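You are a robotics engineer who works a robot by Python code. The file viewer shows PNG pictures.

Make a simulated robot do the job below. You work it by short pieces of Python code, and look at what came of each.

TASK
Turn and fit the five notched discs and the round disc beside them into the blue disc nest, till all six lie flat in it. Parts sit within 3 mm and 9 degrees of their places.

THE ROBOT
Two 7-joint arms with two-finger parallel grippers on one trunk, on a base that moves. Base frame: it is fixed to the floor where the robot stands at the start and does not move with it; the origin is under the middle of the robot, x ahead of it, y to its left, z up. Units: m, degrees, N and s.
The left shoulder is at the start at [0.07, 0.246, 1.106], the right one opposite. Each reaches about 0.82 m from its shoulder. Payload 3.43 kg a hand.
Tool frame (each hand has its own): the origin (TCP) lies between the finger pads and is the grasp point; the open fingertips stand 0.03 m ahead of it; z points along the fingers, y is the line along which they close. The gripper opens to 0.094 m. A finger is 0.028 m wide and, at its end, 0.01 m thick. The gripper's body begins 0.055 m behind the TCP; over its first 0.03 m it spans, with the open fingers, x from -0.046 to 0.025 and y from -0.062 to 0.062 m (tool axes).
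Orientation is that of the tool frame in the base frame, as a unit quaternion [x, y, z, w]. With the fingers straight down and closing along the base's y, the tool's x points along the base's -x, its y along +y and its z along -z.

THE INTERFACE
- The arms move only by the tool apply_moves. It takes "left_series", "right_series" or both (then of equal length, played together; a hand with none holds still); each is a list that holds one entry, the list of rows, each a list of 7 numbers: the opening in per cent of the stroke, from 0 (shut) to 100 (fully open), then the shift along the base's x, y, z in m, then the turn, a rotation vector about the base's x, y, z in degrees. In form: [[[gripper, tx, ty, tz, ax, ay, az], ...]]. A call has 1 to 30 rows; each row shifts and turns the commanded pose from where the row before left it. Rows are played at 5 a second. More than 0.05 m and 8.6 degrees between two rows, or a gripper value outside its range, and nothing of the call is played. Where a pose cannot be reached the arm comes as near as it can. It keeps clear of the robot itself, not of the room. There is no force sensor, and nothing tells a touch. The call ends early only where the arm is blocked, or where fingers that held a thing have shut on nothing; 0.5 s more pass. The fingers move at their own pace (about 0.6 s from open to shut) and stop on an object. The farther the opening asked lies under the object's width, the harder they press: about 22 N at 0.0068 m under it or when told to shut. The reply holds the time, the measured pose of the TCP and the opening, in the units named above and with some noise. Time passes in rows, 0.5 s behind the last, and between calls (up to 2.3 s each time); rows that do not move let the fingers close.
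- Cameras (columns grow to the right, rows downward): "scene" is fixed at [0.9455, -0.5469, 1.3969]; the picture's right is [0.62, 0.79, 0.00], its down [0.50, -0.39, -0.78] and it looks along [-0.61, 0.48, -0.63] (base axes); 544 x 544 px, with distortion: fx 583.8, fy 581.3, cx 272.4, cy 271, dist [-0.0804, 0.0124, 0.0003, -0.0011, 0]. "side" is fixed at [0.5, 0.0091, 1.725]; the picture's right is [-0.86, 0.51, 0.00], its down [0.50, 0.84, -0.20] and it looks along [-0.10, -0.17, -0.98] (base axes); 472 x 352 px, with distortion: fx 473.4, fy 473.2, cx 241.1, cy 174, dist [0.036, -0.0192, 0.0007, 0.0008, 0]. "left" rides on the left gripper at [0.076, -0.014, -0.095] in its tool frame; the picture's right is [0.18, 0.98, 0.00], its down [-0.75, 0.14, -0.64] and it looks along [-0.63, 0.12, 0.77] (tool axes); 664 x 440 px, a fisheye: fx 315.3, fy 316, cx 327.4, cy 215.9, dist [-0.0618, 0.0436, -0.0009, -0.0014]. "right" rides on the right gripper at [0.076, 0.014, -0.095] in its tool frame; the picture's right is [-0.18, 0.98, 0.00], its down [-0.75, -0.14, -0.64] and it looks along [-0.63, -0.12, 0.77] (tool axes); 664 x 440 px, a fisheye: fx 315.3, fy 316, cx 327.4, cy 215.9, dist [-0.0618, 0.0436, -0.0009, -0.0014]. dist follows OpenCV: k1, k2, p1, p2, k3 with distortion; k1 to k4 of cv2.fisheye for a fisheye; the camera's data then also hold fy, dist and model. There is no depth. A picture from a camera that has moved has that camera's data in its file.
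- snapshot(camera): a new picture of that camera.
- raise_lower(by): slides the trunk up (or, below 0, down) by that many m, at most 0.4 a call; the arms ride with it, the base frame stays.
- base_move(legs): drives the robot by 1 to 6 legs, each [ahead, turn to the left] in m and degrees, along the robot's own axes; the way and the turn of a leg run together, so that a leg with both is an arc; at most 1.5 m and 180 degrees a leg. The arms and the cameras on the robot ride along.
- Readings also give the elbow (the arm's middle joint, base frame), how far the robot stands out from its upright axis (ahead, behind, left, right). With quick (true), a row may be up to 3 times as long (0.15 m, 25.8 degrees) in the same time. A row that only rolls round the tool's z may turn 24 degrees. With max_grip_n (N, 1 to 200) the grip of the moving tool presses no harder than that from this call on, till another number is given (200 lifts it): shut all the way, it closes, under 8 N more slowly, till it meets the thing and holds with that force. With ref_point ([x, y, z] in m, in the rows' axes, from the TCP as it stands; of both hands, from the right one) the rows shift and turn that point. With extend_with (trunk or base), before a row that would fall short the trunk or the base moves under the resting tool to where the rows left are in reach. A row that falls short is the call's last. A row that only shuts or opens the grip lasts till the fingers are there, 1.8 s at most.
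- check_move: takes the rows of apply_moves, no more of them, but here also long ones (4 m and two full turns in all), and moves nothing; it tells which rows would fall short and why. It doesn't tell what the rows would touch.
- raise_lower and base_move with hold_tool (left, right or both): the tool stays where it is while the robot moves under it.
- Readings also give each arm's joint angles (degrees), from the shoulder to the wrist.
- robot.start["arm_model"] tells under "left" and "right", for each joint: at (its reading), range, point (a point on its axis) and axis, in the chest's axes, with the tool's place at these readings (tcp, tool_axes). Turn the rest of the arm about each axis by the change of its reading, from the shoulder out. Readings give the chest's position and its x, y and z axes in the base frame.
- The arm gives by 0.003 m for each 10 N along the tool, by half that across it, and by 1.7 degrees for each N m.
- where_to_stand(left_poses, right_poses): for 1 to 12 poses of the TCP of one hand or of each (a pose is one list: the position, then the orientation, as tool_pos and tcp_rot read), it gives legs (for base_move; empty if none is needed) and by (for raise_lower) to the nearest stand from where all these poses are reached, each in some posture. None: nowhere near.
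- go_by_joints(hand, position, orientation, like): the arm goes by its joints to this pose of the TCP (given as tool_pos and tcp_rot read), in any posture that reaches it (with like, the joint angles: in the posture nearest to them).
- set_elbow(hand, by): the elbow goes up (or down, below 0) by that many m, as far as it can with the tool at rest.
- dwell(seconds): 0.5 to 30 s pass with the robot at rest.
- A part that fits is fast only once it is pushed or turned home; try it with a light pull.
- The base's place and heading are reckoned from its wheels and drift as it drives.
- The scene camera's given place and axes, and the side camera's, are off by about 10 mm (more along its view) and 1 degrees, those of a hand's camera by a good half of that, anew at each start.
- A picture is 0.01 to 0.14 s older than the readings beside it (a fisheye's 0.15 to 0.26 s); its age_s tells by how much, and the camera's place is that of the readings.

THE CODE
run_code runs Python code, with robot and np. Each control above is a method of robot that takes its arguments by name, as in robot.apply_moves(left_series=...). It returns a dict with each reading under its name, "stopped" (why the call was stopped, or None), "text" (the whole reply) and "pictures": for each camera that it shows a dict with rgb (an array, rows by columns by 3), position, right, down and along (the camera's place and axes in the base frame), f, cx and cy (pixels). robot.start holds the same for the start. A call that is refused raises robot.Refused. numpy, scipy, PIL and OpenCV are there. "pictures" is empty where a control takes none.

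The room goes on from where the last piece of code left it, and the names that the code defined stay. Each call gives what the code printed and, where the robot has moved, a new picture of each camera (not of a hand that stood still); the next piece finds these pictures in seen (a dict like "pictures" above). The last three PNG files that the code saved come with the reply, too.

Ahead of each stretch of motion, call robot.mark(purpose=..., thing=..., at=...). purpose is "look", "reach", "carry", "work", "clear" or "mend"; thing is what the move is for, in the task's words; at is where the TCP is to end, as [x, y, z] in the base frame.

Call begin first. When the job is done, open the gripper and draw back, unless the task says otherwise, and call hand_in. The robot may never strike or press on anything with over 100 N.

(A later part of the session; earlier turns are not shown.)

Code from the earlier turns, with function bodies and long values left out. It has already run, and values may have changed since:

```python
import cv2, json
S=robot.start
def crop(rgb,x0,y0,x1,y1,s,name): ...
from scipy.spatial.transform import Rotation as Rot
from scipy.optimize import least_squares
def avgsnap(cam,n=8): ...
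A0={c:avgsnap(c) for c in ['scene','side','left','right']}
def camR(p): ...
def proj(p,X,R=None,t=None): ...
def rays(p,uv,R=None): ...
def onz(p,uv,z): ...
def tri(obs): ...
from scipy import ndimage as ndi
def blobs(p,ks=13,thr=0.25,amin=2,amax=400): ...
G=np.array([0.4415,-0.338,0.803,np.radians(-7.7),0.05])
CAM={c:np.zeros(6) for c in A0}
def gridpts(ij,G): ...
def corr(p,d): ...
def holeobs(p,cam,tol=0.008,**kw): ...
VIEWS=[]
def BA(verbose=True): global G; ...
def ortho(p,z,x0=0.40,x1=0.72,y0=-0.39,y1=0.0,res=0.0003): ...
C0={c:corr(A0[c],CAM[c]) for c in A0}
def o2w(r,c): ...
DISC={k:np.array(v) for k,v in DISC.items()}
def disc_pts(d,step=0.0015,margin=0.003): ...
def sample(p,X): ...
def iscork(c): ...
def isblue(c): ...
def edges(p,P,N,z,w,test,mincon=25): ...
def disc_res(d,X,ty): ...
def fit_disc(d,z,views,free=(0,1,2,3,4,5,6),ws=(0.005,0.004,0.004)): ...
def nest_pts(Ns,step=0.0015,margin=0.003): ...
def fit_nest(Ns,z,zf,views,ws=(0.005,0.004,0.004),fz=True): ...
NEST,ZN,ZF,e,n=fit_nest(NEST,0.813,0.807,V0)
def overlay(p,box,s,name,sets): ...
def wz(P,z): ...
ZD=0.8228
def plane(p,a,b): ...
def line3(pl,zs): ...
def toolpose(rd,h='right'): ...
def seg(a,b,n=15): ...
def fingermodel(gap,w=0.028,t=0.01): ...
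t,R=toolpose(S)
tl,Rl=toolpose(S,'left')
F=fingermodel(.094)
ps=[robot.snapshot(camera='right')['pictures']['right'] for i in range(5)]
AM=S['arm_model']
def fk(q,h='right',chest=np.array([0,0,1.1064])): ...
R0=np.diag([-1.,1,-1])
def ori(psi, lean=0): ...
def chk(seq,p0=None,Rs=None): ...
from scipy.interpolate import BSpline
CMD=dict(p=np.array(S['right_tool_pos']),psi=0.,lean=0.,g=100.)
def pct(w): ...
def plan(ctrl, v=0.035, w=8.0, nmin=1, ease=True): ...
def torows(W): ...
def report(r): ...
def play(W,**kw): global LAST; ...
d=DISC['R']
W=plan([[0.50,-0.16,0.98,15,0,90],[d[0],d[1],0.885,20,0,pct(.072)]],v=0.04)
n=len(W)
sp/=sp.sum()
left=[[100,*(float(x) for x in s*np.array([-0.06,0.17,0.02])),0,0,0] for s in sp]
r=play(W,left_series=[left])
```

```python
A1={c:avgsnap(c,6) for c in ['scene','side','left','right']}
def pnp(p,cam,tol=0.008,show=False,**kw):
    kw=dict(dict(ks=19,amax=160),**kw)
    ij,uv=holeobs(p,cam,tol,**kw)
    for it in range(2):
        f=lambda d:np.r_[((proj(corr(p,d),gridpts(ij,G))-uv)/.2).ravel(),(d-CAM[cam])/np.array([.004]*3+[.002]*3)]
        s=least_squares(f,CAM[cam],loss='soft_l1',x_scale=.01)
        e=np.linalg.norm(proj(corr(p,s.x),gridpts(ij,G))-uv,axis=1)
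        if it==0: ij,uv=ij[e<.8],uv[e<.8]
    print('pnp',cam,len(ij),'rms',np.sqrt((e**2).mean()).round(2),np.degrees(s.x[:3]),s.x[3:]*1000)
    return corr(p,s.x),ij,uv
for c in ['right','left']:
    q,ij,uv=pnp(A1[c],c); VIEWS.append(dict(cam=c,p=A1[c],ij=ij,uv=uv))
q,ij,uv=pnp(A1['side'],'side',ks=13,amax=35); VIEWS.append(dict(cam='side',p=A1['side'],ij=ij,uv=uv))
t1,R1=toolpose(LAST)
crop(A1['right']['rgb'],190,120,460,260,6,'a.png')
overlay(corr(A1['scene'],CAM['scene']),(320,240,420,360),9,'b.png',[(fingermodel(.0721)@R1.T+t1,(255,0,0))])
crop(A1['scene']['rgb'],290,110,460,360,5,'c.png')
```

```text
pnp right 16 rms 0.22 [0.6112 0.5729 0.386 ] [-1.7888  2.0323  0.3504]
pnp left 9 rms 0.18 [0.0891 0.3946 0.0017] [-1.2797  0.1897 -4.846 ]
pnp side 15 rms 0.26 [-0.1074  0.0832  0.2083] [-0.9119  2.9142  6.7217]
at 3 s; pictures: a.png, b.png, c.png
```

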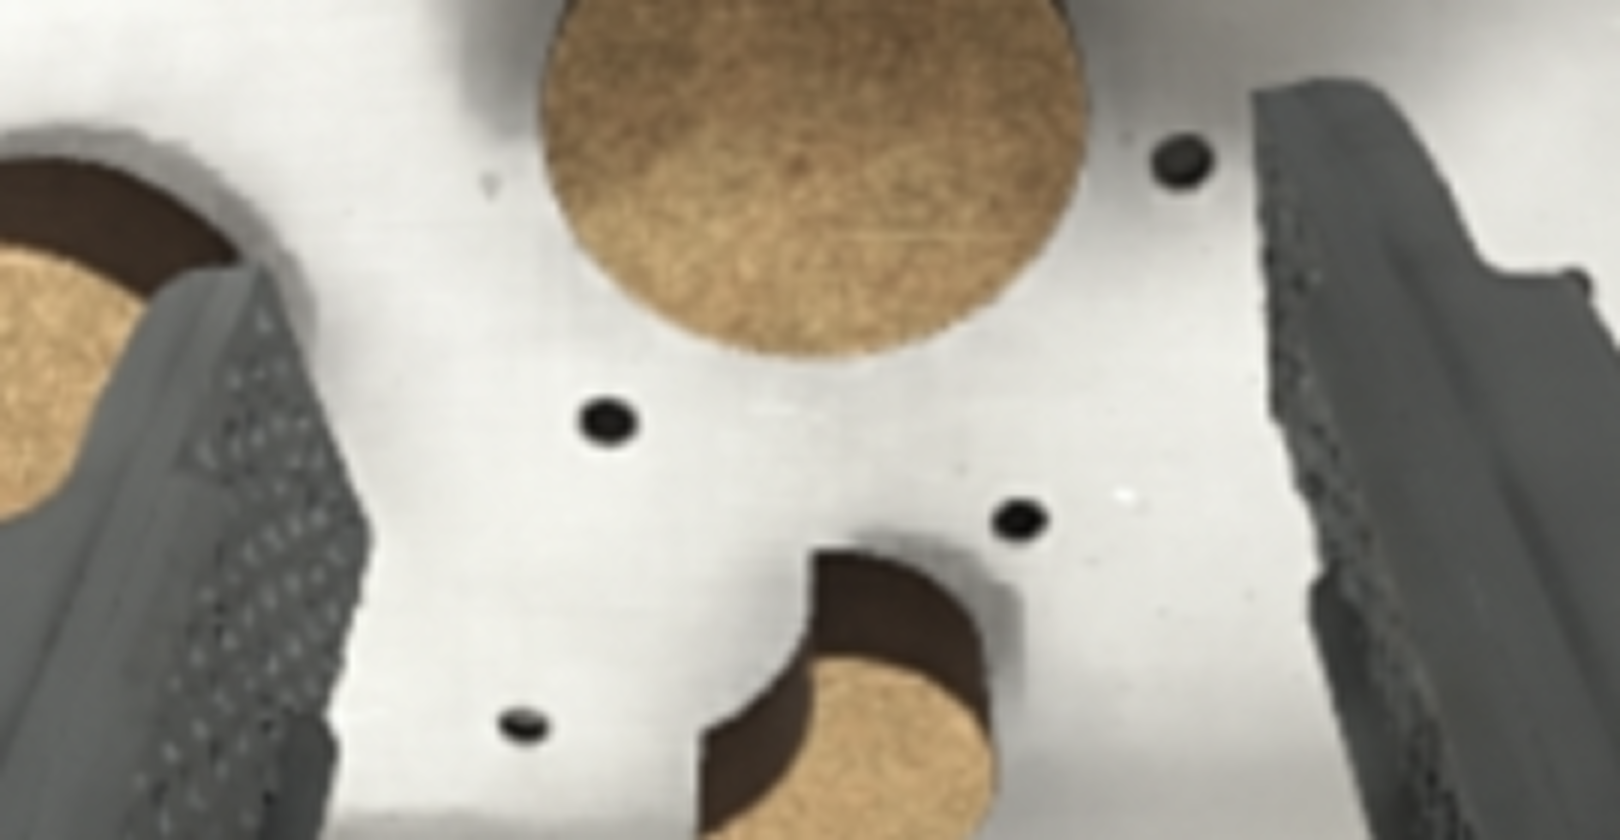

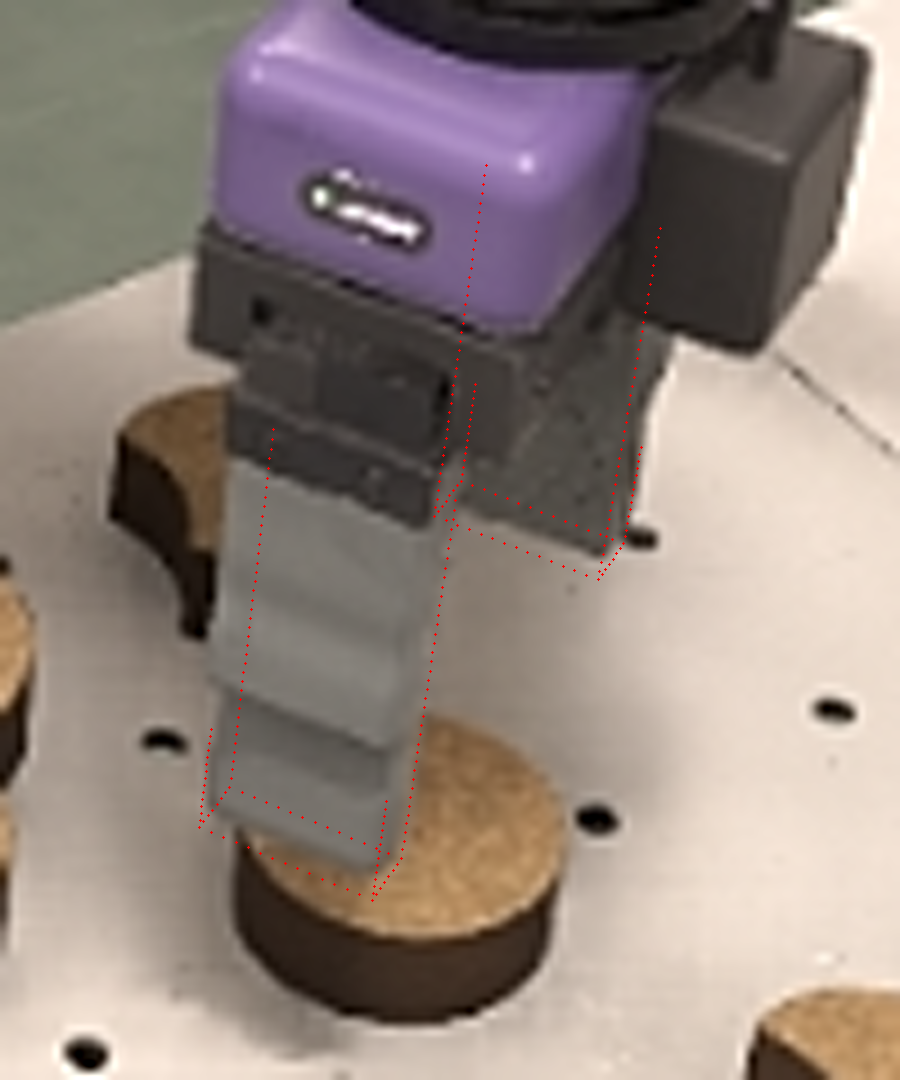

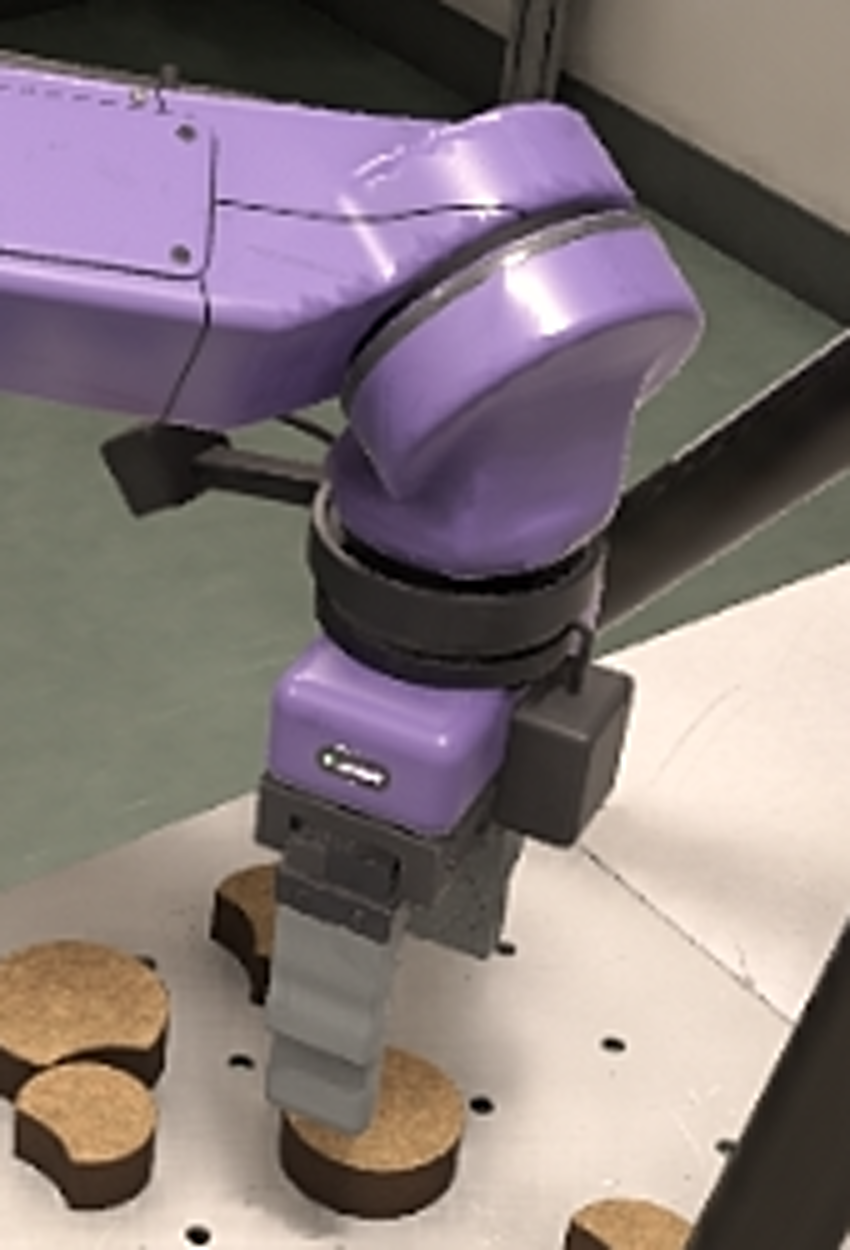

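```python
TC={}
for h in ['right','left']:
    sg=1 if h=='right' else -1
    Ms=[];ts=[]
    for rd,A in[(S,A0),(LAST,A1)]:
        t,R=toolpose(rd,h);Ms.append(R.T@camR(A[h]));ts.append((A[h]['position']-t)@R)
    TC[h]=(Rot.from_matrix(Ms).mean().as_matrix(),np.mean(ts,0)); print(h,ts)
def tool_of(p,h='right',d=None):
    # tool pose from a camera pose (nominal, or corrected if d is given)
    Rc=camR(p);pos=p['position']
    if d is not None:
        Rc=Rc@Rot.from_rotvec(d[:3]).as_matrix().T;pos=pos-Rc@d[3:]
    R=Rc@TC[h][0].T; return pos-R@TC[h][1],R
def cam_of(p,t,R,h,d):
    q=dict(p);q['position']=t+R@TC[h][1];q['right'],q['down'],q['along']=(R@TC[h][0]).T
    return corr(q,d)
FH=[(.0721,1,-1,232.9,162.4),(.0721,-1,-1,251.9,208.7),(.0721,1,1,398.3,134.9),(.0721,-1,1,401.4,188.2),
    (.094,1,-1,213.6,167.4),(.094,-1,-1,234.6,212.1),(.094,1,1,423.1,132.6),(.094,-1,1,424.4,185.1)]
vi=lambda p:[i for i,v in enumerate(VIEWS) if v['p'] is p][0]
FS=[(vi(A1['right']),.0721,-1,1,386.6,301.8),(vi(A0['right']),.094,-1,-1,73.1,148.6),(vi(A0['right']),.094,-1,1,144.1,125.6),(vi(A0['right']),.094,1,1,134.3,117.9),
    (vi(A0['left']),.094,1,1,457.9,126.4),(vi(A0['left']),.094,-1,1,475,133.9)]
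WP=0.0135
def BA(verbose=True):
    global G,WP,NEST,ZN,ZF,ZD
    names=list(CAM); hv=[i for i,v in enumerate(VIEWS) if v['cam'] in TC]
    def unpack(x):
        cam={c:x[6+6*i:][:6] for i,c in enumerate(names)}; tp={}
        for k,i in enumerate(hv):
            e=x[30+6*k:][:6];t,R=tool_of(VIEWS[i]['p'],VIEWS[i]['cam']);tp[i]=(t+e[3:],Rot.from_rotvec(e[:3]).as_matrix()@R)
        qs=[cam_of(v['p'],*tp[i],v['cam'],cam[v['cam']]) if i in tp else corr(v['p'],cam[v['cam']]) for i,v in enumerate(VIEWS)]
        return cam,tp,qs
    def res(x):
        g=x[:5];wp=x[5]; r=[];cam,tp,qs=unpack(x)
        q=cam_of(A0['right'],np.zeros(3),np.eye(3),'right',cam['right'])
        r.append(np.ravel([(proj(q,[a*wp,b*gap/2,.03])-[u,v])/.5 for gap,a,b,u,v in FH]))
        r.append(np.ravel([(proj(qs[0],tp[i][0]+tp[i][1]@[a*wp,b*gap/2,.03])-[u,v])/.8 for i,gap,a,b,u,v in FS]))
        for v,q in zip(VIEWS,qs): r.append(((proj(q,gridpts(v['ij'],g))-v['uv'])/0.2).ravel())
        for c in names:
            k=1 if c in('scene','side') else .55
            r.append(cam[c]/(k*np.array([.01,.01,.01,.006,.006,.01])))
        r.append((x[30:].reshape(-1,6)/np.array([.002]*3+[.0005]*3)).ravel())
        r.append([(g[4]-0.05)/0.0002,(wp-.0138)/.0005])
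        return np.concatenate(r)
    x0=np.concatenate([G,[WP]]+[CAM[c] for c in names]+[np.zeros(6*len(hv))])
    s=least_squares(res,x0,loss='soft_l1',f_scale=2,x_scale=0.01)
    Go=G;G=s.x[:5];WP=s.x[5];cam,tp,qs=unpack(s.x);CAM.update(cam)
    # carry the measured things along with the grid
    da=G[3]-Go[3];M=np.array([[np.cos(da),-np.sin(da)],[np.sin(da),np.cos(da)]])*G[4]/Go[4]
    NEST[:,:2]=(NEST[:,:2]-Go[:2])@M.T+G[:2]
    for d in DISC.values(): d[:2]=M@(d[:2]-Go[:2])+G[:2];d[3]+=da
    ZN+=G[2]-Go[2];ZF+=G[2]-Go[2];ZD+=G[2]-Go[2]
    for v,q in zip(VIEWS,qs): v['q']=q
    if verbose:
        print('G',G*1000,np.degrees(G[3]),np.sqrt(np.diag(np.linalg.inv(s.jac.T@s.jac)))[:5]*1000,WP)
        for c in names: print(c,np.degrees(CAM[c][:3]),CAM[c][3:]*1000)
        print('fingers',(s.fun[:16]*.5).round(1),(s.fun[16:28]*.8).round(1))
        print(np.c_[np.degrees(s.x[30:].reshape(-1,6)[:,:3]),s.x[30:].reshape(-1,6)[:,3:]*1000].round(2))
        print([(v['cam'],len(v['ij']),float(np.sqrt(((proj(v['q'],gridpts(v['ij'],G))-v['uv'])**2).mean()).round(2))) for v in VIEWS])
BA()
print(DISC['R'])
```

```text
right [array([ 0.0764,  0.0138, -0.0948]), array([ 0.076 ,  0.0165, -0.0956])]
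left [array([ 0.0728, -0.0151, -0.0953]), array([ 0.074 , -0.0161, -0.0946])]
G [ 441.3949 -333.7928  797.0931 -125.4147   50.1678] -7.185735131783005 [0.7056 0.5885 0.7674 1.8542 0.0868] 0.013760414777828096
scene [ 0.081  -0.2027 -0.4637] [ 2.4144  2.9472 -4.4974]
side [-0.0576  0.0186 -0.3025] [ 0.4533  5.2336 10.0803]
left [ 0.2362  0.6806 -0.3686] [ 0.1173 -4.8475 -2.346 ]
right [ 0.3152  0.9142 -0.0577] [ 0.1398 -1.6663  6.4364]
fingers [ 2.4 -0.2  1.6  0.9 -0.1  0.4 -0.3 -0.3  0.4 -0.6 -1.   0.7 -0.4 -0.  -1.1 -0.2] [-1.4 -1.8  0.3 -2.3 -0.4 -0.5 -0.5  0.1 -0.9 -0.6 -0.9 -0.5]
[[-0.04  0.1   0.01  0.33 -0.03 -0.37]
 [ 0.08 -0.12  0.06  0.42  0.42 -0.51]
 [-0.03  0.29 -0.05 -1.5  -0.77  1.02]
 [ 0.06 -0.08  0.04  0.09  0.24  0.12]]
[('scene', 19, 0.08), ('side', 17, 0.1), ('left', 22, 0.12), ('right', 13, 0.09), ('right', 16, 0.16), ('left', 9, 0.13), ('side', 15, 0.18)]
[ 0.5725 -0.0882  0.0253  0.009   1.      0.01  ]
at 3 s; pictures: none, as the robot has not moved
```

```python
for h in ['right','left']:
    t,R=toolpose(LAST,h)
    print(h,t, fk(LAST[h+'_joint angles'],h,np.array(LAST['chest position']))[0])
    for p in [LAST['pictures'].get(h),seen[h],A1[h],robot.snapshot(camera=h)['pictures'][h]]:
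        if p is not None: print(p['position'],(p['position']-t)@R,p['along']@R,p['right']@R,p['age_s'])
print(LAST['right_tcp_rot'],CMD)
```

```text
right [ 0.5727 -0.0916  0.8835] [ 0.5722 -0.0899  0.8846]
[ 0.4957 -0.1013  0.9792] [ 0.076   0.0165 -0.0956] [-0.6332 -0.1166  0.765 ] [-0.1821  0.9833 -0.0008] 0.201
[ 0.4957 -0.1013  0.9792] [ 0.076   0.0165 -0.0956] [-0.6332 -0.1166  0.765 ] [-0.1821  0.9833 -0.0008] 0.201
[ 0.4957 -0.1013  0.9792] [ 0.076   0.0165 -0.0956] [-0.6332 -0.1166  0.765 ] [-0.1821  0.9833 -0.0008] 0.201
left [0.495 0.202 1.121] [0.4957 0.2019 1.1215]
[0.4212 0.1859 1.2157] [ 0.074  -0.0161 -0.0946] [-0.632   0.1179  0.7659] [0.1848 0.9827 0.0012] 0.219
[0.4212 0.1859 1.2157] [ 0.074  -0.0161 -0.0946] [-0.632   0.1179  0.7659] [0.1848 0.9827 0.0012] 0.219
[0.4212 0.1859 1.2157] [ 0.074  -0.0161 -0.0946] [-0.632   0.1179  0.7659] [0.1848 0.9827 0.0012] 0.219
[-0.171, 0.985, -0.002, -0.001] {'p': array([ 0.5727, -0.0902,  0.885 ]), 'psi': np.float64(20.0), 'lean': np.float64(0.0), 'g': np.float64(76.59574468085107)}
at 3 s; pictures: none, as the robot has not moved
```

```python
TC['right']=(TC['right'][0],np.array([.076,.0145,-.095]));TC['left']=(TC['left'][0],np.array([.0745,-.015,-.095]))
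def best_tool(rd,h='right',pc=None,Rc=None):
    tf,Rf,_=fk(rd[h+'_joint angles'],h,np.array(rd['chest position']));t,R=toolpose(rd,h)
    if pc is None: return .7*tf+.3*t,Rot.from_matrix([Rf,R]).mean().as_matrix()
    return .6*pc+.25*tf+.15*t,Rot.from_matrix([Rc,Rf,R]).mean([.4,.3,.3]).as_matrix()
def renom(p,t,R,h='right'):
    q=cam_of(p,t,R,h,np.zeros(6))
    for k in['position','right','down','along']:p[k]=q[k]
renom(A0['right'],*best_tool(S));renom(A0['left'],*best_tool(S,'left'),'left');renom(A1['left'],*best_tool(LAST,'left'),'left')
renom(A1['right'],*best_tool(LAST,'right',CMD['p'],ori(CMD['psi'])))
BA();print(DISC['R'])
q=VIEWS[vi(A1['right'])]['q'];t,R=tool_of(q,'right',CAM['right']);print(t,Rot.from_matrix(R@ori(20).T).as_rotvec(degrees=True))
def allsets(ks=None,nest=True):
    sets=[(wz(nest_pts(NEST,margin=0)[0],ZN),(255,0,0)),(wz(nest_pts(NEST,margin=0)[0],ZF),(0,200,0))] if nest else []
    for k in (DISC if ks is None else ks):
        d=DISC[k];sets+=[(wz(disc_pts(d,margin=0)[0],ZD),(255,0,0)),(wz(disc_pts(d,margin=0)[0],G[2]),(0,200,0))]
    return sets
overlay(q,(0,0,500,300),3,'a.png',allsets()+[(fingermodel(.0721)@R.T+t,(255,0,255))])
```

```text
G [ 441.1934 -332.9541  798.0378 -127.1      50.0798] -7.282291290473972 [0.6986 0.5362 0.7538 1.7855 0.0843] 0.01375258808790681
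scene [ 0.0863 -0.1358 -0.3947] [ 1.9261  2.2401 -3.3658]
side [-0.0636  0.0339 -0.2078] [ 0.3555  5.5209 10.6938]
left [ 0.341   0.6267 -0.2557] [-0.4784 -4.0015 -1.4415]
right [0.3593 0.7696 0.0084] [ 1.0997 -1.7239  6.1674]
fingers [ 2.4 -0.   1.7  1.  -0.2  0.3 -0.2 -0.4  0.4 -0.4 -1.   0.8 -0.4 -0.2 -1.  -0.4] [-1.4 -1.8  0.5 -2.3 -0.2 -0.6 -0.4  0.  -1.  -0.5 -1.  -0.5]
[[-0.02  0.02  0.03  0.64  0.22 -0.17]
 [ 0.09 -0.1   0.01  0.37  0.1  -0.52]
 [-0.    0.26 -0.09 -1.47 -0.35  1.01]
 [ 0.04 -0.    0.02 -0.1  -0.01 -0.04]]
[('scene', 19, 0.08), ('side', 17, 0.1), ('left', 22, 0.12), ('right', 13, 0.08), ('right', 16, 0.16), ('left', 9, 0.14), ('side', 15, 0.18)]
[ 0.5724 -0.088   0.0253  0.0073  1.      0.01  ]
[ 0.5711 -0.0907  0.8857] [-0.1105  0.2796 -0.254 ]
at 3 s; pictures: a.png
```

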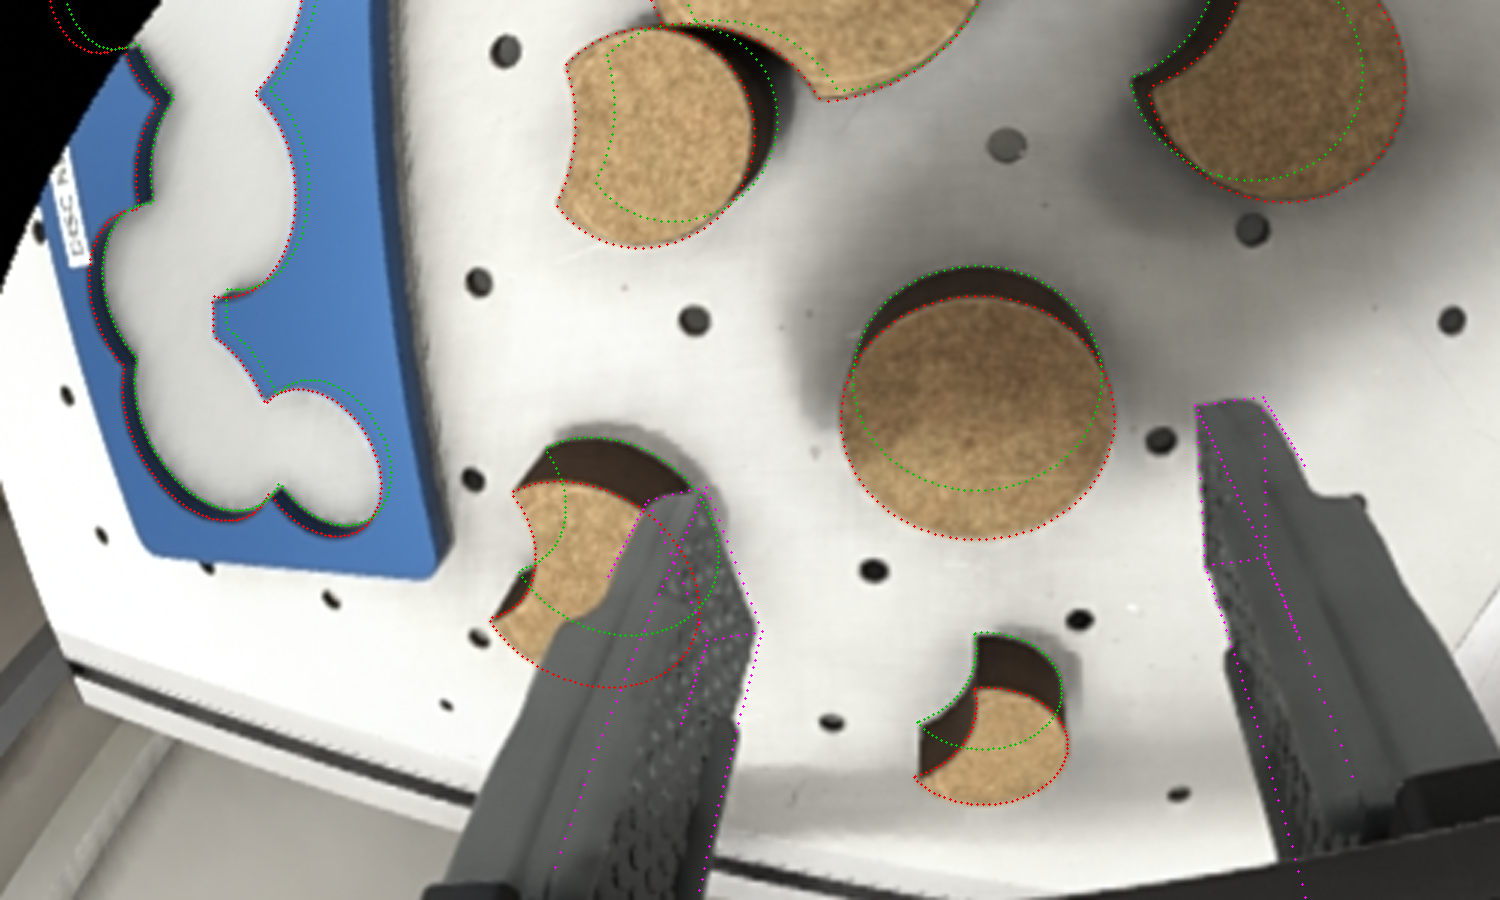

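```python
QV=[v['q'] for v in VIEWS if v['p'] is not A0['right']]
qr=VIEWS[vi(A1['right'])]['q']
VV=[VIEWS[0]['q'],VIEWS[1]['q'],VIEWS[2]['q'],qr,qr]
def iscork(c): return (c[...,0]>c[...,2]*1.35)&(c[...,0]>80)&(c[...,1]>c[...,2]*1.2)
for k in DISC:
    x,e,n=fit_disc(DISC[k],ZD,VV,ws=(.003,.003)); DISC[k]=x[:6]
    print(k,x[:3]*1000,np.degrees(x[3]).round(1),x[4:]*1000,'depth',((x[2]+x[5]-x[4])*1000).round(1),round(e,2),n)
    x,e,n=fit_disc(DISC[k],G[2]+.02,[qr],free=range(6),ws=(.002,.002))
    print('   ',x[:3]*1000,np.degrees(x[3]).round(1),x[4:]*1000,'depth',((x[2]+x[5]-x[4])*1000).round(1),round(e,2),n)
NEST,ZN,ZF,e,n=fit_nest(NEST,ZN,ZF,VV,ws=(.004,.0035))
print(NEST*1000,ZN-G[2],ZF-G[2],e,n)
ZD=G[2]+.02
d=DISC['R'];ZG=G[2]+.039
robot.mark(purpose='reach',thing='round disc',at=[float(d[0]),float(d[1]),float(ZG)])
W=plan([[d[0]+.001,d[1],0.865,20,0,CMD['g']],[d[0]+.001,d[1],ZG,20,0,CMD['g']]],v=.02)
W=np.r_[W,[np.r_[W[-1,:5],0]]]
r=play(W,max_grip_n=14)
```

```text
A [ 488.7752 -127.9406   28.047 ] -22.7 [ 48.0451  28.9962 817.8402] depth 9.0 0.24 [101, 83, 46, 30, 30]
    [ 488.6214 -127.8722   28.2305] -22.6 [ 50.167   30.9414 818.0378] depth 9.0 0.04 [27]
B [ 524.9079 -153.5946   19.9474] -92.2 [ 41.9063  29.4043 817.9396] depth 7.4 0.18 [62, 60, 64, 69, 69]
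    [ 524.8859 -153.6875   19.9079] -92.4 [ 42.804   30.3329 818.0378] depth 7.4 0.11 [71]
C [496.8876 -49.9603  22.7603] -109.6 [ 37.0861  24.5308 818.0142] depth 10.2 0.31 [87, 69, 56, 29, 29]
    [496.0247 -50.189   22.8036] -109.1 [ 37.9408  26.152  818.0378] depth 11.0 0.03 [26]
R [572.4968 -88.0511  25.2372] 0.4 [1000.       10.      817.6074] depth -964.8 0.17 [102, 93, 102, 91, 91]
    [572.3469 -88.1458  25.1488] 0.4 [1000.       10.      818.0378] depth -964.9 0.09 [89]
D [ 622.9619 -167.9935   27.8446] -107.4 [ 33.6262  22.0686 817.9527] depth 16.3 0.2 [107, 92, 104, 48, 48]
    [ 622.6521 -168.3299   27.6294] -106.5 [ 34.4113  23.2629 818.0378] depth 16.5 0.07 [48]
E [655.0514 -72.5894  19.7046] -106.6 [ 33.1929  28.0044 818.1373] depth 14.5 0.19 [47, 41, 46, 49, 49]
    [655.1763 -73.0605  19.8892] -106.8 [ 33.4886  28.7967 818.0378] depth 15.2 0.06 [50]
[[ 477.4504 -293.4625   20.3962]
 [ 487.8542 -260.6684   28.473 ]
 [ 533.1486 -262.9938   25.7842]
 [ 559.24   -291.4854   23.4459]
 [ 593.2733 -284.1262   28.5501]
 [ 602.4297 -244.0574   20.523 ]] 0.010254270667178322 0.004605151297241816 0.1459772057955542 [165, 146, 142, 94, 115, 122, 104, 125, 104, 125]
stopped None t 5.6 pos [ 0.5741 -0.0865  0.8361] err mm [ 0.6032  1.5511 -0.9378] rot err [-0.23 -0.04 -0.3 ] gap 0.0495 [90.4, 21.3, 75.6, 73.8, -58.6, -91.3, 59.3] chest [0.0002, 0.0, 1.1072]
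at 6 s; pictures: scene, right, side
```

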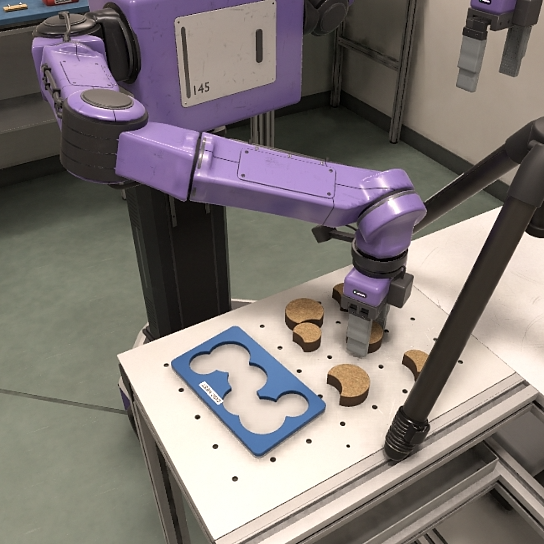

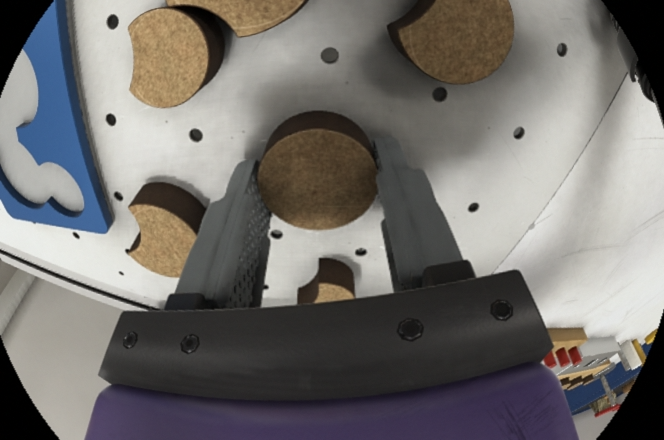

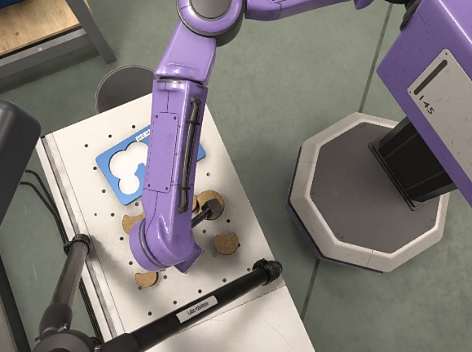

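```python
def handmask(q,gap,dil=4):
    p=cam_of(A0['right'],np.zeros(3),np.eye(3),'right',CAM['right']); m=np.zeros(p['rgb'].shape[:2],np.uint8)
    for s in(-1,1):
        for z0,z1,th in[(.031,.005,.011),(.012,-.02,.018),(-.02,-.06,.02)]:
            X=np.array([[x,s*(gap/2+y),z] for x in np.linspace(-.0145,.0145,5) for y in(0,th) for z in np.linspace(z0,z1,5)])
            cv2.fillConvexPoly(m,cv2.convexHull(proj(p,X).round().astype(np.int32)),1)
    cv2.fillPoly(m,[np.array([[80,440],[100,370],[120,308],[320,302],[520,266],[555,345],[590,440]])],1)
    yy,xx=np.mgrid[:440,:664]; m[np.hypot(xx-327.4,yy-215.9)>345]=1
    return ndi.binary_dilation(m,iterations=dil)
def in_disc(d,XY,mg=0):
    cn=d[:2]+d[4]*np.array([np.cos(d[3]),np.sin(d[3])])
    return (np.linalg.norm(XY-d[:2],axis=-1)<d[2]+mg)&(np.linalg.norm(XY-cn,axis=-1)>d[5]-mg)
def hidden(q,X,solids,mg=.0015):
    h=np.zeros(len(X),bool);c=q['position']
    for d,z0,z1 in solids:
        for z in np.linspace(z0,z1,12):
            k=z>X[:,2]+.0005; s=(z-X[:,2])/(c[2]-X[:,2])
            h|=k&in_disc(d,X[:,:2]+(c[:2]-X[:,:2])*s[:,None],mg)
    return h
def edges2(q,P,N,z,w,sign,keep,mask=None,mincon=12):
    t=np.linspace(-w,w,41); idx=np.nonzero(keep)[0]
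    if len(idx)==0: return np.zeros((0,4))
    X=np.concatenate([P[idx,None]+N[idx,None]*t[None,:,None],np.full((len(idx),len(t),1),z)],-1)
    col,uv=sample(q,X); out=[]
    for c,u,i in zip(col,uv,idx):
        if np.isnan(c).any(): continue
        if mask is not None and mask[int(round(u[20,1])),int(round(u[20,0]))]: continue
        g=c@np.array([.299,.587,.114]); dg=np.gradient(ndi.gaussian_filter1d(g,1.5))
        s=sign if sign else np.sign(dg[np.argmax(np.abs(dg))]); dg=dg*s; j=np.argmax(dg)
        lo=j
        while lo>0 and dg[lo-1]>0.4*dg[j]: lo-=1
        hi=j
        while hi<40 and dg[hi+1]>0.4*dg[j]: hi+=1
        if lo==0 or hi==40 or dg[lo:hi+1].sum()<mincon: continue
        ww=dg[lo:hi+1]-0.4*dg[j]; tt=(ww*t[lo:hi+1]).sum()/ww.sum()
        out.append([i,*proj(q,np.r_[P[i]+N[i]*tt,z]),s])
    return np.array(out).reshape(-1,4)
def fit_disc2(d,ztop,views,free=(0,1,3),others=(),ws=(.003,.002,.0018),bottom=True):
    x=np.r_[d,ztop]; free=[f for f in free if d[4]<.5 or f not in(3,4,5)]
    for w in ws:
        P,N,ty=disc_pts(x[:6],.001,.002);E=[]
        for q,mask,wt in views:
            ww=w if q['model']=='fisheye' else max(w,.0035)
            vis=((q['position'][:2]-P)*N).sum(1)/(q['position'][2]-x[6])
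            ok=~hidden(q,wz(P,x[6]),others)
            for o,z0,z1 in others:
                if abs(z1-x[6])<.004: ok&=~in_disc(o,P,.003)
            E.append((q,edges2(q,P,N,x[6],ww,-1,ok&(vis>.12),mask),0,wt))
            E.append((q,edges2(q,P,N,x[6],ww,0,ok&(vis<-.03),mask),0,wt))
            if bottom: E.append((q,edges2(q,P,N,x[6]-.02,ww,1,(vis>.12)&~hidden(q,wz(P,x[6]-.02),others)&~hidden(q,wz(P+N*.001,x[6]-.02),[(x[:6],x[6]-.02,x[6])],0),mask),-.02,wt))
        def res(v):
            y=x.copy();y[free]=v
            return np.concatenate([wt*disc_res(y[:6],onz(p,e[:,1:3],y[6]+dz),ty[e[:,0].astype(int)]) for p,e,dz,wt in E if len(e)])*1000
        s=least_squares(res,x[free],loss='cauchy' if w<.0025 else 'soft_l1',f_scale=.25,x_scale=np.array([.001,.001,.001,.03,.001,.001,.001])[free]); x[free]=s.x
    print('disc',(x[:3]*1000).round(2),np.degrees(x[3]).round(2),(x[4:]*1000).round(2),'med',np.sqrt(np.median(s.fun**2)).round(3),[len(e[1]) for e in E],'notch pts',sum(int(ty[e[1][:,0].astype(int)].sum()) for e in E))
    return x
def handview(add=True):
    p=avgsnap('right',6); renom(p,*best_tool(LAST,'right',CMD['p'],ori(CMD['psi'],CMD['lean'])))
    q,ij,uv=pnp(p,'right',ks=25,amax=350,tol=.005)
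    if add and len(ij)>=6: VIEWS.append(dict(cam='right',p=p,ij=ij,uv=uv,q=q))
    t,R=tool_of(q,'right',CAM['right'])
    print('seen tool - cmd',((t-CMD['p'])*1000).round(2),Rot.from_matrix(R@ori(CMD['psi'],CMD['lean']).T).as_rotvec(degrees=True).round(2))
    return p,q,ij,uv
p,q,ij,uv=handview(); m=handmask(q,.0495)
x=fit_disc2(DISC['R'],ZD,[(q,m,1)],free=(0,1,2))
x2=fit_disc2(DISC['R'],ZD,[(q,m,1)],free=(0,1,6))
t,R=tool_of(q,'right',CAM['right'])
print((np.r_[x[:2],ZD]-t)@R*1000)
for k in 'BCD': fit_disc2(DISC[k],ZD,[(q,m,1)],free=range(6))
overlay(q,(0,0,560,320),3,'a.png',allsets('ABCDE')+[(wz(disc_pts(x[:6])[0],z),(255,0,0)) for z in(ZD,G[2])]+[(fingermodel(.0495)@R.T+t,(255,0,255))])
```

```text
pnp right 10 rms 0.19 [0.3298 0.7598 0.1489] [ 2.2968 -1.2961  6.8802]
seen tool - cmd [ 1.    1.81 -0.71] [-0.03 -0.04 -0.28]
disc [572.26 -87.53  25.06] 0.42 [1000.     10.    818.04] med 0.065 [48, 53, 51] notch pts 0
disc [572.71 -87.47  25.24] 0.42 [1000.     10.    817.35] med 0.071 [48, 54, 51] notch pts 0
[ 2.545  -0.4485 18.2882]
disc [ 524.74 -153.93   19.87] -91.94 [ 40.73  28.57 818.04] med 0.095 [40, 63, 30] notch pts 22
disc [496.59 -50.02  22.82] -109.65 [ 38.38  25.95 818.04] med 0.133 [22, 60, 22] notch pts 28
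disc [ 622.74 -168.52   27.56] -106.99 [ 35.48  24.4  818.04] med 0.105 [46, 50, 35] notch pts 35
at 6 s; pictures: a.png
```

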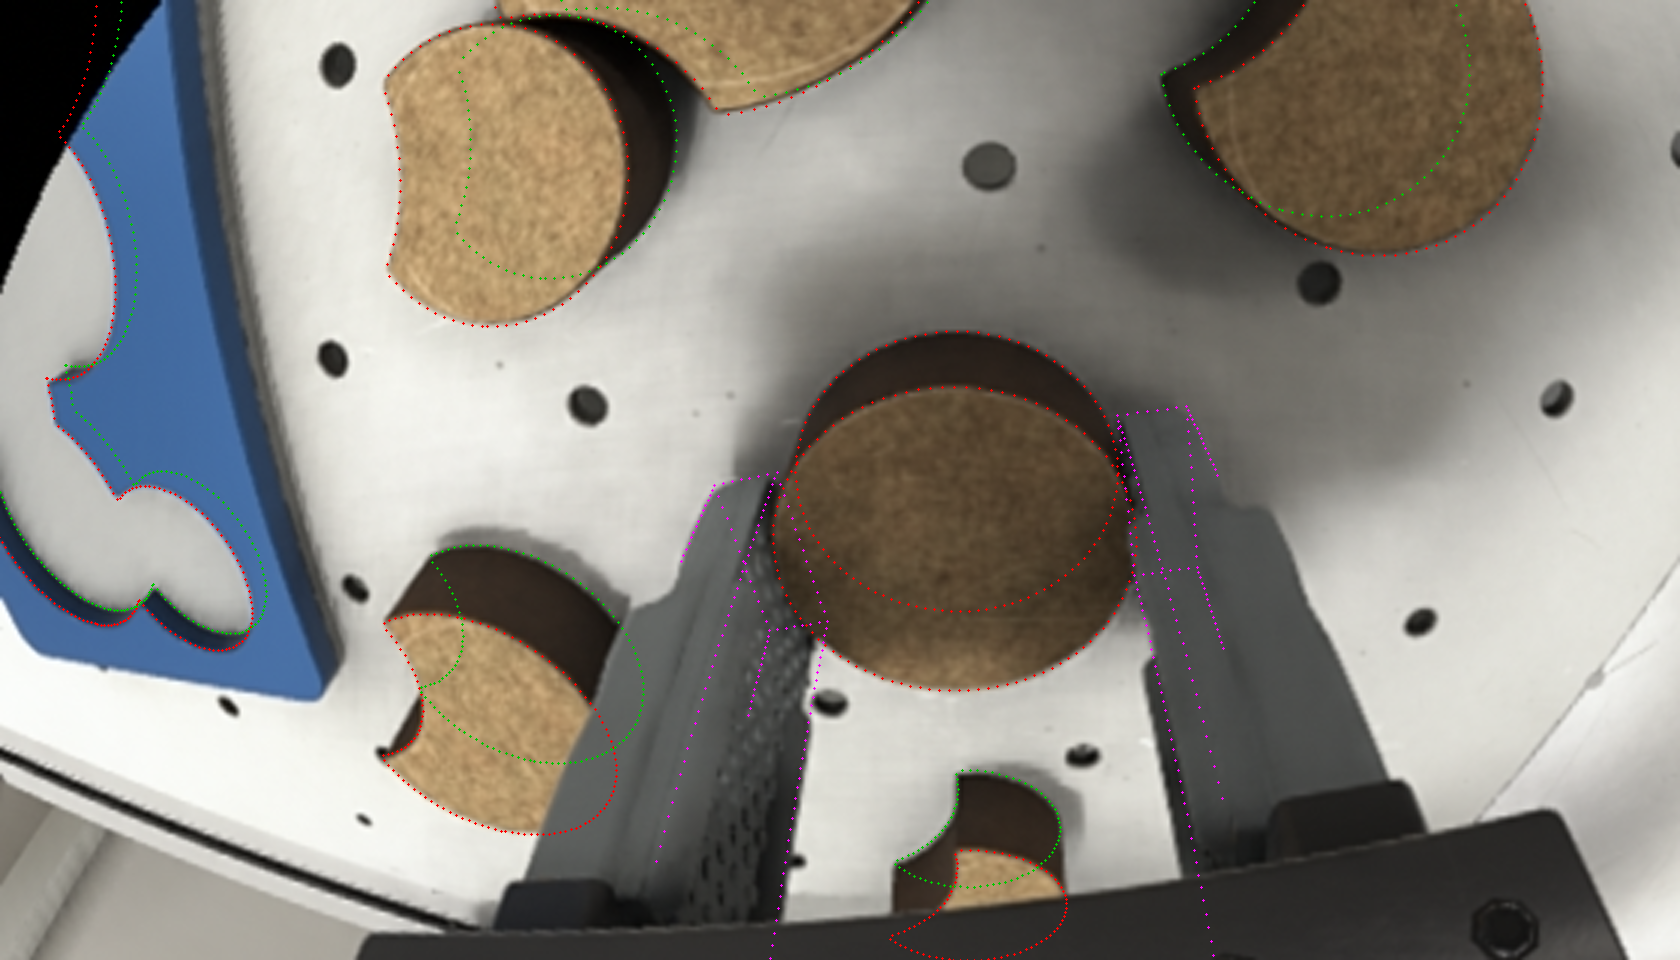

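```python
import inspect
VIEWS[vi(A1['right'])]['sig']=5
FH=FH[4:]; FS=FS[1:]
def BA(verbose=True):
    global G,WP,NEST,ZN,ZF,ZD
    names=list(CAM); hv=[i for i,v in enumerate(VIEWS) if v['cam'] in TC]
    sg=np.array([VIEWS[i].get('sig',1) for i in hv])[:,None]
    def unpack(x):
        cam={c:x[6+6*i:][:6] for i,c in enumerate(names)}; tp={}
        for k,i in enumerate(hv):
            e=x[30+6*k:][:6];t,R=tool_of(VIEWS[i]['p'],VIEWS[i]['cam']);tp[i]=(t+e[3:],Rot.from_rotvec(e[:3]).as_matrix()@R)
        qs=[cam_of(v['p'],*tp[i],v['cam'],cam[v['cam']]) if i in tp else corr(v['p'],cam[v['cam']]) for i,v in enumerate(VIEWS)]
        return cam,tp,qs
    def res(x):
        g=x[:5];wp=x[5]; r=[];cam,tp,qs=unpack(x)
        q=cam_of(A0['right'],np.zeros(3),np.eye(3),'right',cam['right'])
        r.append(np.ravel([(proj(q,[a*wp,b*gap/2,.03])-[u,v])/.5 for gap,a,b,u,v in FH]))
        r.append(np.ravel([(proj(qs[0],tp[i][0]+tp[i][1]@[a*wp,b*gap/2,.03])-[u,v])/.8 for i,gap,a,b,u,v in FS]))
        for v,q in zip(VIEWS,qs): r.append(((proj(q,gridpts(v['ij'],g))-v['uv'])/0.2).ravel())
        for c in names:
            k=1 if c in('scene','side') else .55
            r.append(cam[c]/(k*np.array([.01,.01,.01,.006,.006,.01])))
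        r.append((x[30:].reshape(-1,6)/np.array([.002]*3+[.0005]*3)/sg).ravel())
        r.append([(g[4]-0.05)/0.00001,(wp-.0138)/.0005])
        return np.concatenate(r)
    x0=np.concatenate([G,[WP]]+[CAM[c] for c in names]+[np.zeros(6*len(hv))])
    s=least_squares(res,x0,loss='soft_l1',f_scale=2,x_scale=0.01)
    Go=G;G=s.x[:5];WP=s.x[5];cam,tp,qs=unpack(s.x);CAM.update(cam)
    da=G[3]-Go[3];M=np.array([[np.cos(da),-np.sin(da)],[np.sin(da),np.cos(da)]])*G[4]/Go[4]
    NEST[:,:2]=(NEST[:,:2]-Go[:2])@M.T+G[:2]
    for d in DISC.values(): d[:2]=M@(d[:2]-Go[:2])+G[:2];d[3]+=da
    ZN+=G[2]-Go[2];ZF+=G[2]-Go[2];ZD+=G[2]-Go[2]
    for v,q in zip(VIEWS,qs): v['q']=q
    print('G',G*1000,np.degrees(G[3]),'right',np.degrees(CAM['right'][:3]),CAM['right'][3:]*1000)
    if verbose:
        print('fingers',(s.fun[:8]*.5).round(1),(s.fun[8:18]*.8).round(1))
        print(np.c_[np.degrees(s.x[30:].reshape(-1,6)[:,:3]),s.x[30:].reshape(-1,6)[:,3:]*1000].round(2))
BA()
q=VIEWS[-1]['q'];x=fit_disc2(DISC['R'],ZD,[(q,m,1)],free=(0,1,2))
def set_held(k,x,q):
    global HELD
    t,R=tool_of(q,'right',CAM['right'])
    HELD=dict(k=k,c=(np.r_[x[:2],x[6]]-t)@R,n=np.array([np.cos(x[3]),np.sin(x[3]),0])@R,d=x[:6].copy())
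    print('held',HELD['c']*1000,np.degrees(np.arctan2(HELD['n'][1],HELD['n'][0])),'tool-cmd',(t-CMD['p'])*1000)
set_held('R',x,q)
def tcp_for(xy,zbot,psi,lean=0): return np.r_[xy,zbot+.02]-ori(psi,lean)@HELD['c']
T=tcp_for(NEST[2,:2],ZN+.004,20);p0=CMD['p'];print(T)
robot.mark(purpose='carry',thing='round disc',at=[float(v) for v in tcp_for(NEST[2,:2],ZF,20)])
W=plan([[p0[0],p0[1],p0[2]+.05,20,0,0],[T[0],T[1],p0[2]+.055,20,0,0],[*T,20,0,0]],v=.03)
print(W[:,:3])
r=play(np.r_[W,W[-1:],W[-1:]])
```

```text
G [ 439.9592 -333.7168  799.1515 -129.1995   49.9999] -7.402587316912556 right [0.2754 0.6971 0.1321] [ 0.9788 -1.9367  5.8945]
fingers [ 1.1 -0.  -0.2  1.  -0.1 -0.2 -0.6 -0.5] [ 0.8 -1.8  0.1 -0.2 -0.2  0.4 -0.4 -0.4 -0.3 -0.4]
[[-0.01  0.03  0.03  0.29  0.12 -0.16]
 [ 0.08 -0.    0.02 -0.11 -0.14 -0.25]
 [-0.03  0.37 -0.06 -2.1  -1.48  1.71]
 [ 0.03 -0.    0.01 -0.08 -0.1  -0.07]
 [ 0.05  0.05 -0.09 -0.03  0.17  0.49]]
disc [571.31 -88.96  25.01] 0.3 [1000.     10.    819.15] med 0.052 [48, 53, 51] notch pts 0
held [ 2.911  -0.6372 17.9024] -160.5517099668187 tool-cmd [0.3441 0.6896 0.0132]
[ 0.5344 -0.2625  0.8513]
[[ 0.5733 -0.0888  0.8457]
 [ 0.5714 -0.0973  0.8646]
 [ 0.5665 -0.1192  0.8798]
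 [ 0.5608 -0.1449  0.8868]
 [ 0.5548 -0.1714  0.8894]
 [ 0.5488 -0.1981  0.8894]
 [ 0.5429 -0.2246  0.8862]
 [ 0.5374 -0.2493  0.8765]
 [ 0.5347 -0.2614  0.8599]
 [ 0.5344 -0.2625  0.8513]]
stopped None t 8.2 pos [ 0.5329 -0.2624  0.8501] err mm [-1.5316  0.0666 -1.2082] rot err [-0.23 -0.04 -0.3 ] gap 0.0495 [94.3, 52.1, 73.7, 94.6, -61.2, -92.0, 49.5] chest [0.0002, -0.0, 1.1088]
at 8 s; pictures: scene, right, side
```

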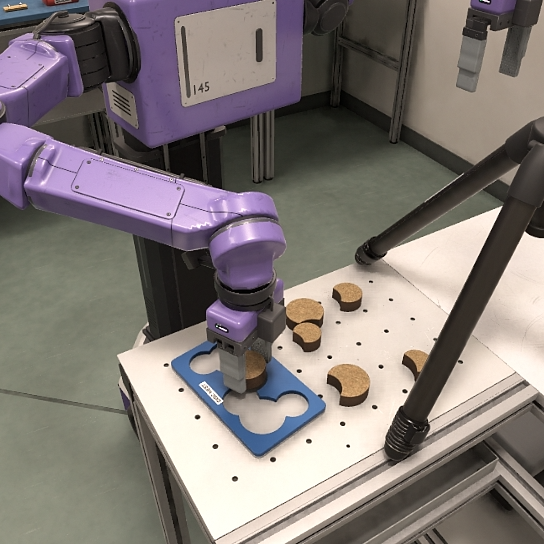

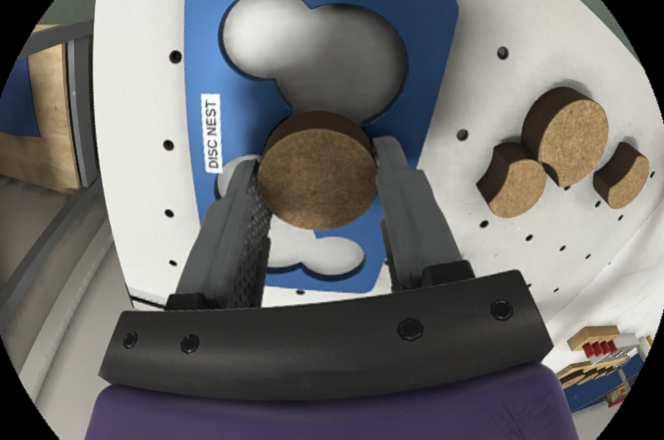

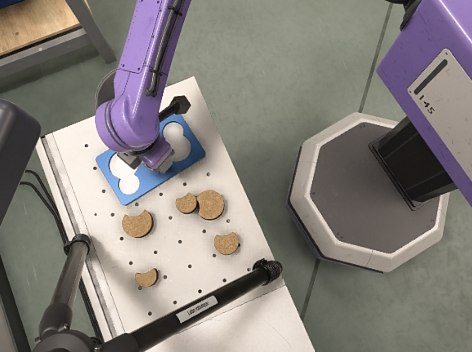

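```python
def edges_blue(q,P,N,z,w,keep,mask):
    # top edge seen against the floor: the luminance may be alike, so fall back on nothing there
    return edges2(q,P,N,z,w,1,keep,mask,mincon=12)
def fit_nest2(views,solids=(),mode='rigid',ws=(.003,.002,.002),N0=None):
    N0=(NEST if N0 is None else N0).copy(); c0=N0[:,:2].mean(0)
    def model(v):
        M=N0.copy();a=v[2];Rm=np.array([[np.cos(a),-np.sin(a)],[np.sin(a),np.cos(a)]])
        M[:,:2]=(M[:,:2]-c0)@Rm.T+c0+v[:2];M[:,2]+=v[3]
        if mode=='free': M+=v[6:].reshape(6,3)
        return M
    x=np.zeros(24 if mode=='free' else 6)
    for w in ws:
        P,N,ids=nest_pts(model(x),.001,.002);E=[]
        for q,mask,wt,sol in views:
            ww=w if q['model']=='fisheye' and q['position'][2]<1.05 else max(w,.0035)
            vis=((q['position'][:2]-P)*N).sum(1)/(q['position'][2]-ZN)
            E.append((q,edges2(q,P,N,ZN+x[4],ww,1,(vis<-.03)&~hidden(q,wz(P,ZN),sol,.003),mask),1,wt))
            E.append((q,edges2(q,P,N,ZF+x[5],ww,1,(vis>.22)&~hidden(q,wz(P,ZF),sol,.003),mask),0,wt))
            if ww==w: E.append((q,edges2(q,P,N,ZN+x[4],ww,-1,(vis>.3)&~hidden(q,wz(P,ZN),sol,.003),mask),1,wt))
        def res(v):
            M=model(v);r=[]
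            for p,e,top,wt in E:
                if len(e)==0: continue
                X=onz(p,e[:,1:3],ZN+v[4] if top else ZF+v[5]); mm=M[ids[e[:,0].astype(int)]]
                r.append(wt*(np.linalg.norm(X[:,:2]-mm[:,:2],axis=1)-mm[:,2]))
            r.append(np.repeat(v[4:6],30)*(0.02 if mode=='free' else 3));r.append(v[6:]*.3)
            return np.concatenate(r)*1000
        s=least_squares(res,x,loss='soft_l1',f_scale=.15,x_scale=.001);x=s.x
    n=sum(len(e[1]) for e in E)
    print('nest shift',(x[:2]*1000).round(2),np.degrees(x[2]).round(2),'dr,dz',(x[3:6]*1000).round(2),'med',np.sqrt(np.median(s.fun[:n]**2)).round(3),[len(e[1]) for e in E])
    return model(x),x
def held_now(q):
    t,R=tool_of(q,'right',CAM['right']);c=t+R@HELD['c'];n=R@HELD['n'];d=HELD['d'].copy();d[:2]=c[:2];d[3]=np.arctan2(n[1],n[0]);return d,c[2]
def scenemask(qs,t,R,gap,dil=2):
    m=np.zeros(qs['rgb'].shape[:2],np.uint8)
    def box(xs,ys,zs):
        X=np.array([[x,y,z] for x in xs for y in ys for z in zs]); cv2.fillConvexPoly(m,cv2.convexHull(proj(qs,X@R.T+t).round().astype(np.int32)),1)
    for s in(-1,1):
        box((-.0145,.0145),(s*gap/2,s*(gap/2+.011)),(.031,0));box((-.0145,.0145),(s*gap/2,s*(gap/2+.019)),(.012,-.06))
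    box((-.026,.026),(-.048,.048),(-.045,-.11));box((-.048,0),(-.02,.02),(-.05,-.1));box((-.045,.045),(-.045,.045),(-.1,-.25))
    return ndi.binary_dilation(m,iterations=dil)
p,q,ij,uv=handview();m=handmask(q,.0495)
d,z=held_now(q);print('pred',d[:2]*1000,z-.02-ZN)
x=fit_disc2(d,z,[(q,m,1)],free=(0,1,2))
sol=[(x[:6],z-.02,z)]
M,_=fit_nest2([(q,m,1,sol)])
qs=corr(avgsnap('scene',6),CAM['scene']);t,R=tool_of(q,'right',CAM['right']);ms=scenemask(qs,t,R,.0495)
xs=fit_disc2(d,z,[(qs,ms,1)],free=(0,1))
Ms,_=fit_nest2([(qs,ms,1,sol)])
print('lobe',NEST[2]*1000,'offset hand',(x[:2]-M[2,:2])*1000,'scene',(xs[:2]-Ms[2,:2])*1000)
overlay(q,(150,0,480,310),4,'a.png',allsets('')+[(wz(disc_pts(x[:6])[0],zz),(255,255,0)) for zz in(z,z-.02)])
overlay(qs,(165,320,335,465),8,'b.png',allsets('')+[(wz(disc_pts(x[:6])[0],zz),(255,255,0)) for zz in(z,z-.02)])
```

```text
pnp right 14 rms 0.13 [0.4492 0.5813 0.2471] [ 1.2858 -1.5106  4.8498]
seen tool - cmd [-1.2   0.06  0.58] [-0.19  0.14 -0.29]
pred [ 530.6631 -264.048 ] 0.004586616021293177
disc [ 530.64 -264.1    24.98] 0.26 [1000.     10.    833.99] med 0.065 [48, 46, 31] notch pts 0
nest shift [ 0.21 -0.08] 0.06 dr,dz [ 0.1   0.02 -0.02] med 0.133 [47, 176, 135]
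disc [ 530.7  -264.62   25.01] 0.26 [1000.     10.    833.99] med 0.145 [30, 0, 0] notch pts 0
nest shift [-0.1   0.07] -0.04 dr,dz [-0.01 -0.    0.  ] med 0.13 [192, 134]
lobe [ 531.9141 -264.061    25.7842] offset hand [-1.472  0.051] scene [-1.1192 -0.6359]
at 8 s; pictures: a.png, b.png
```

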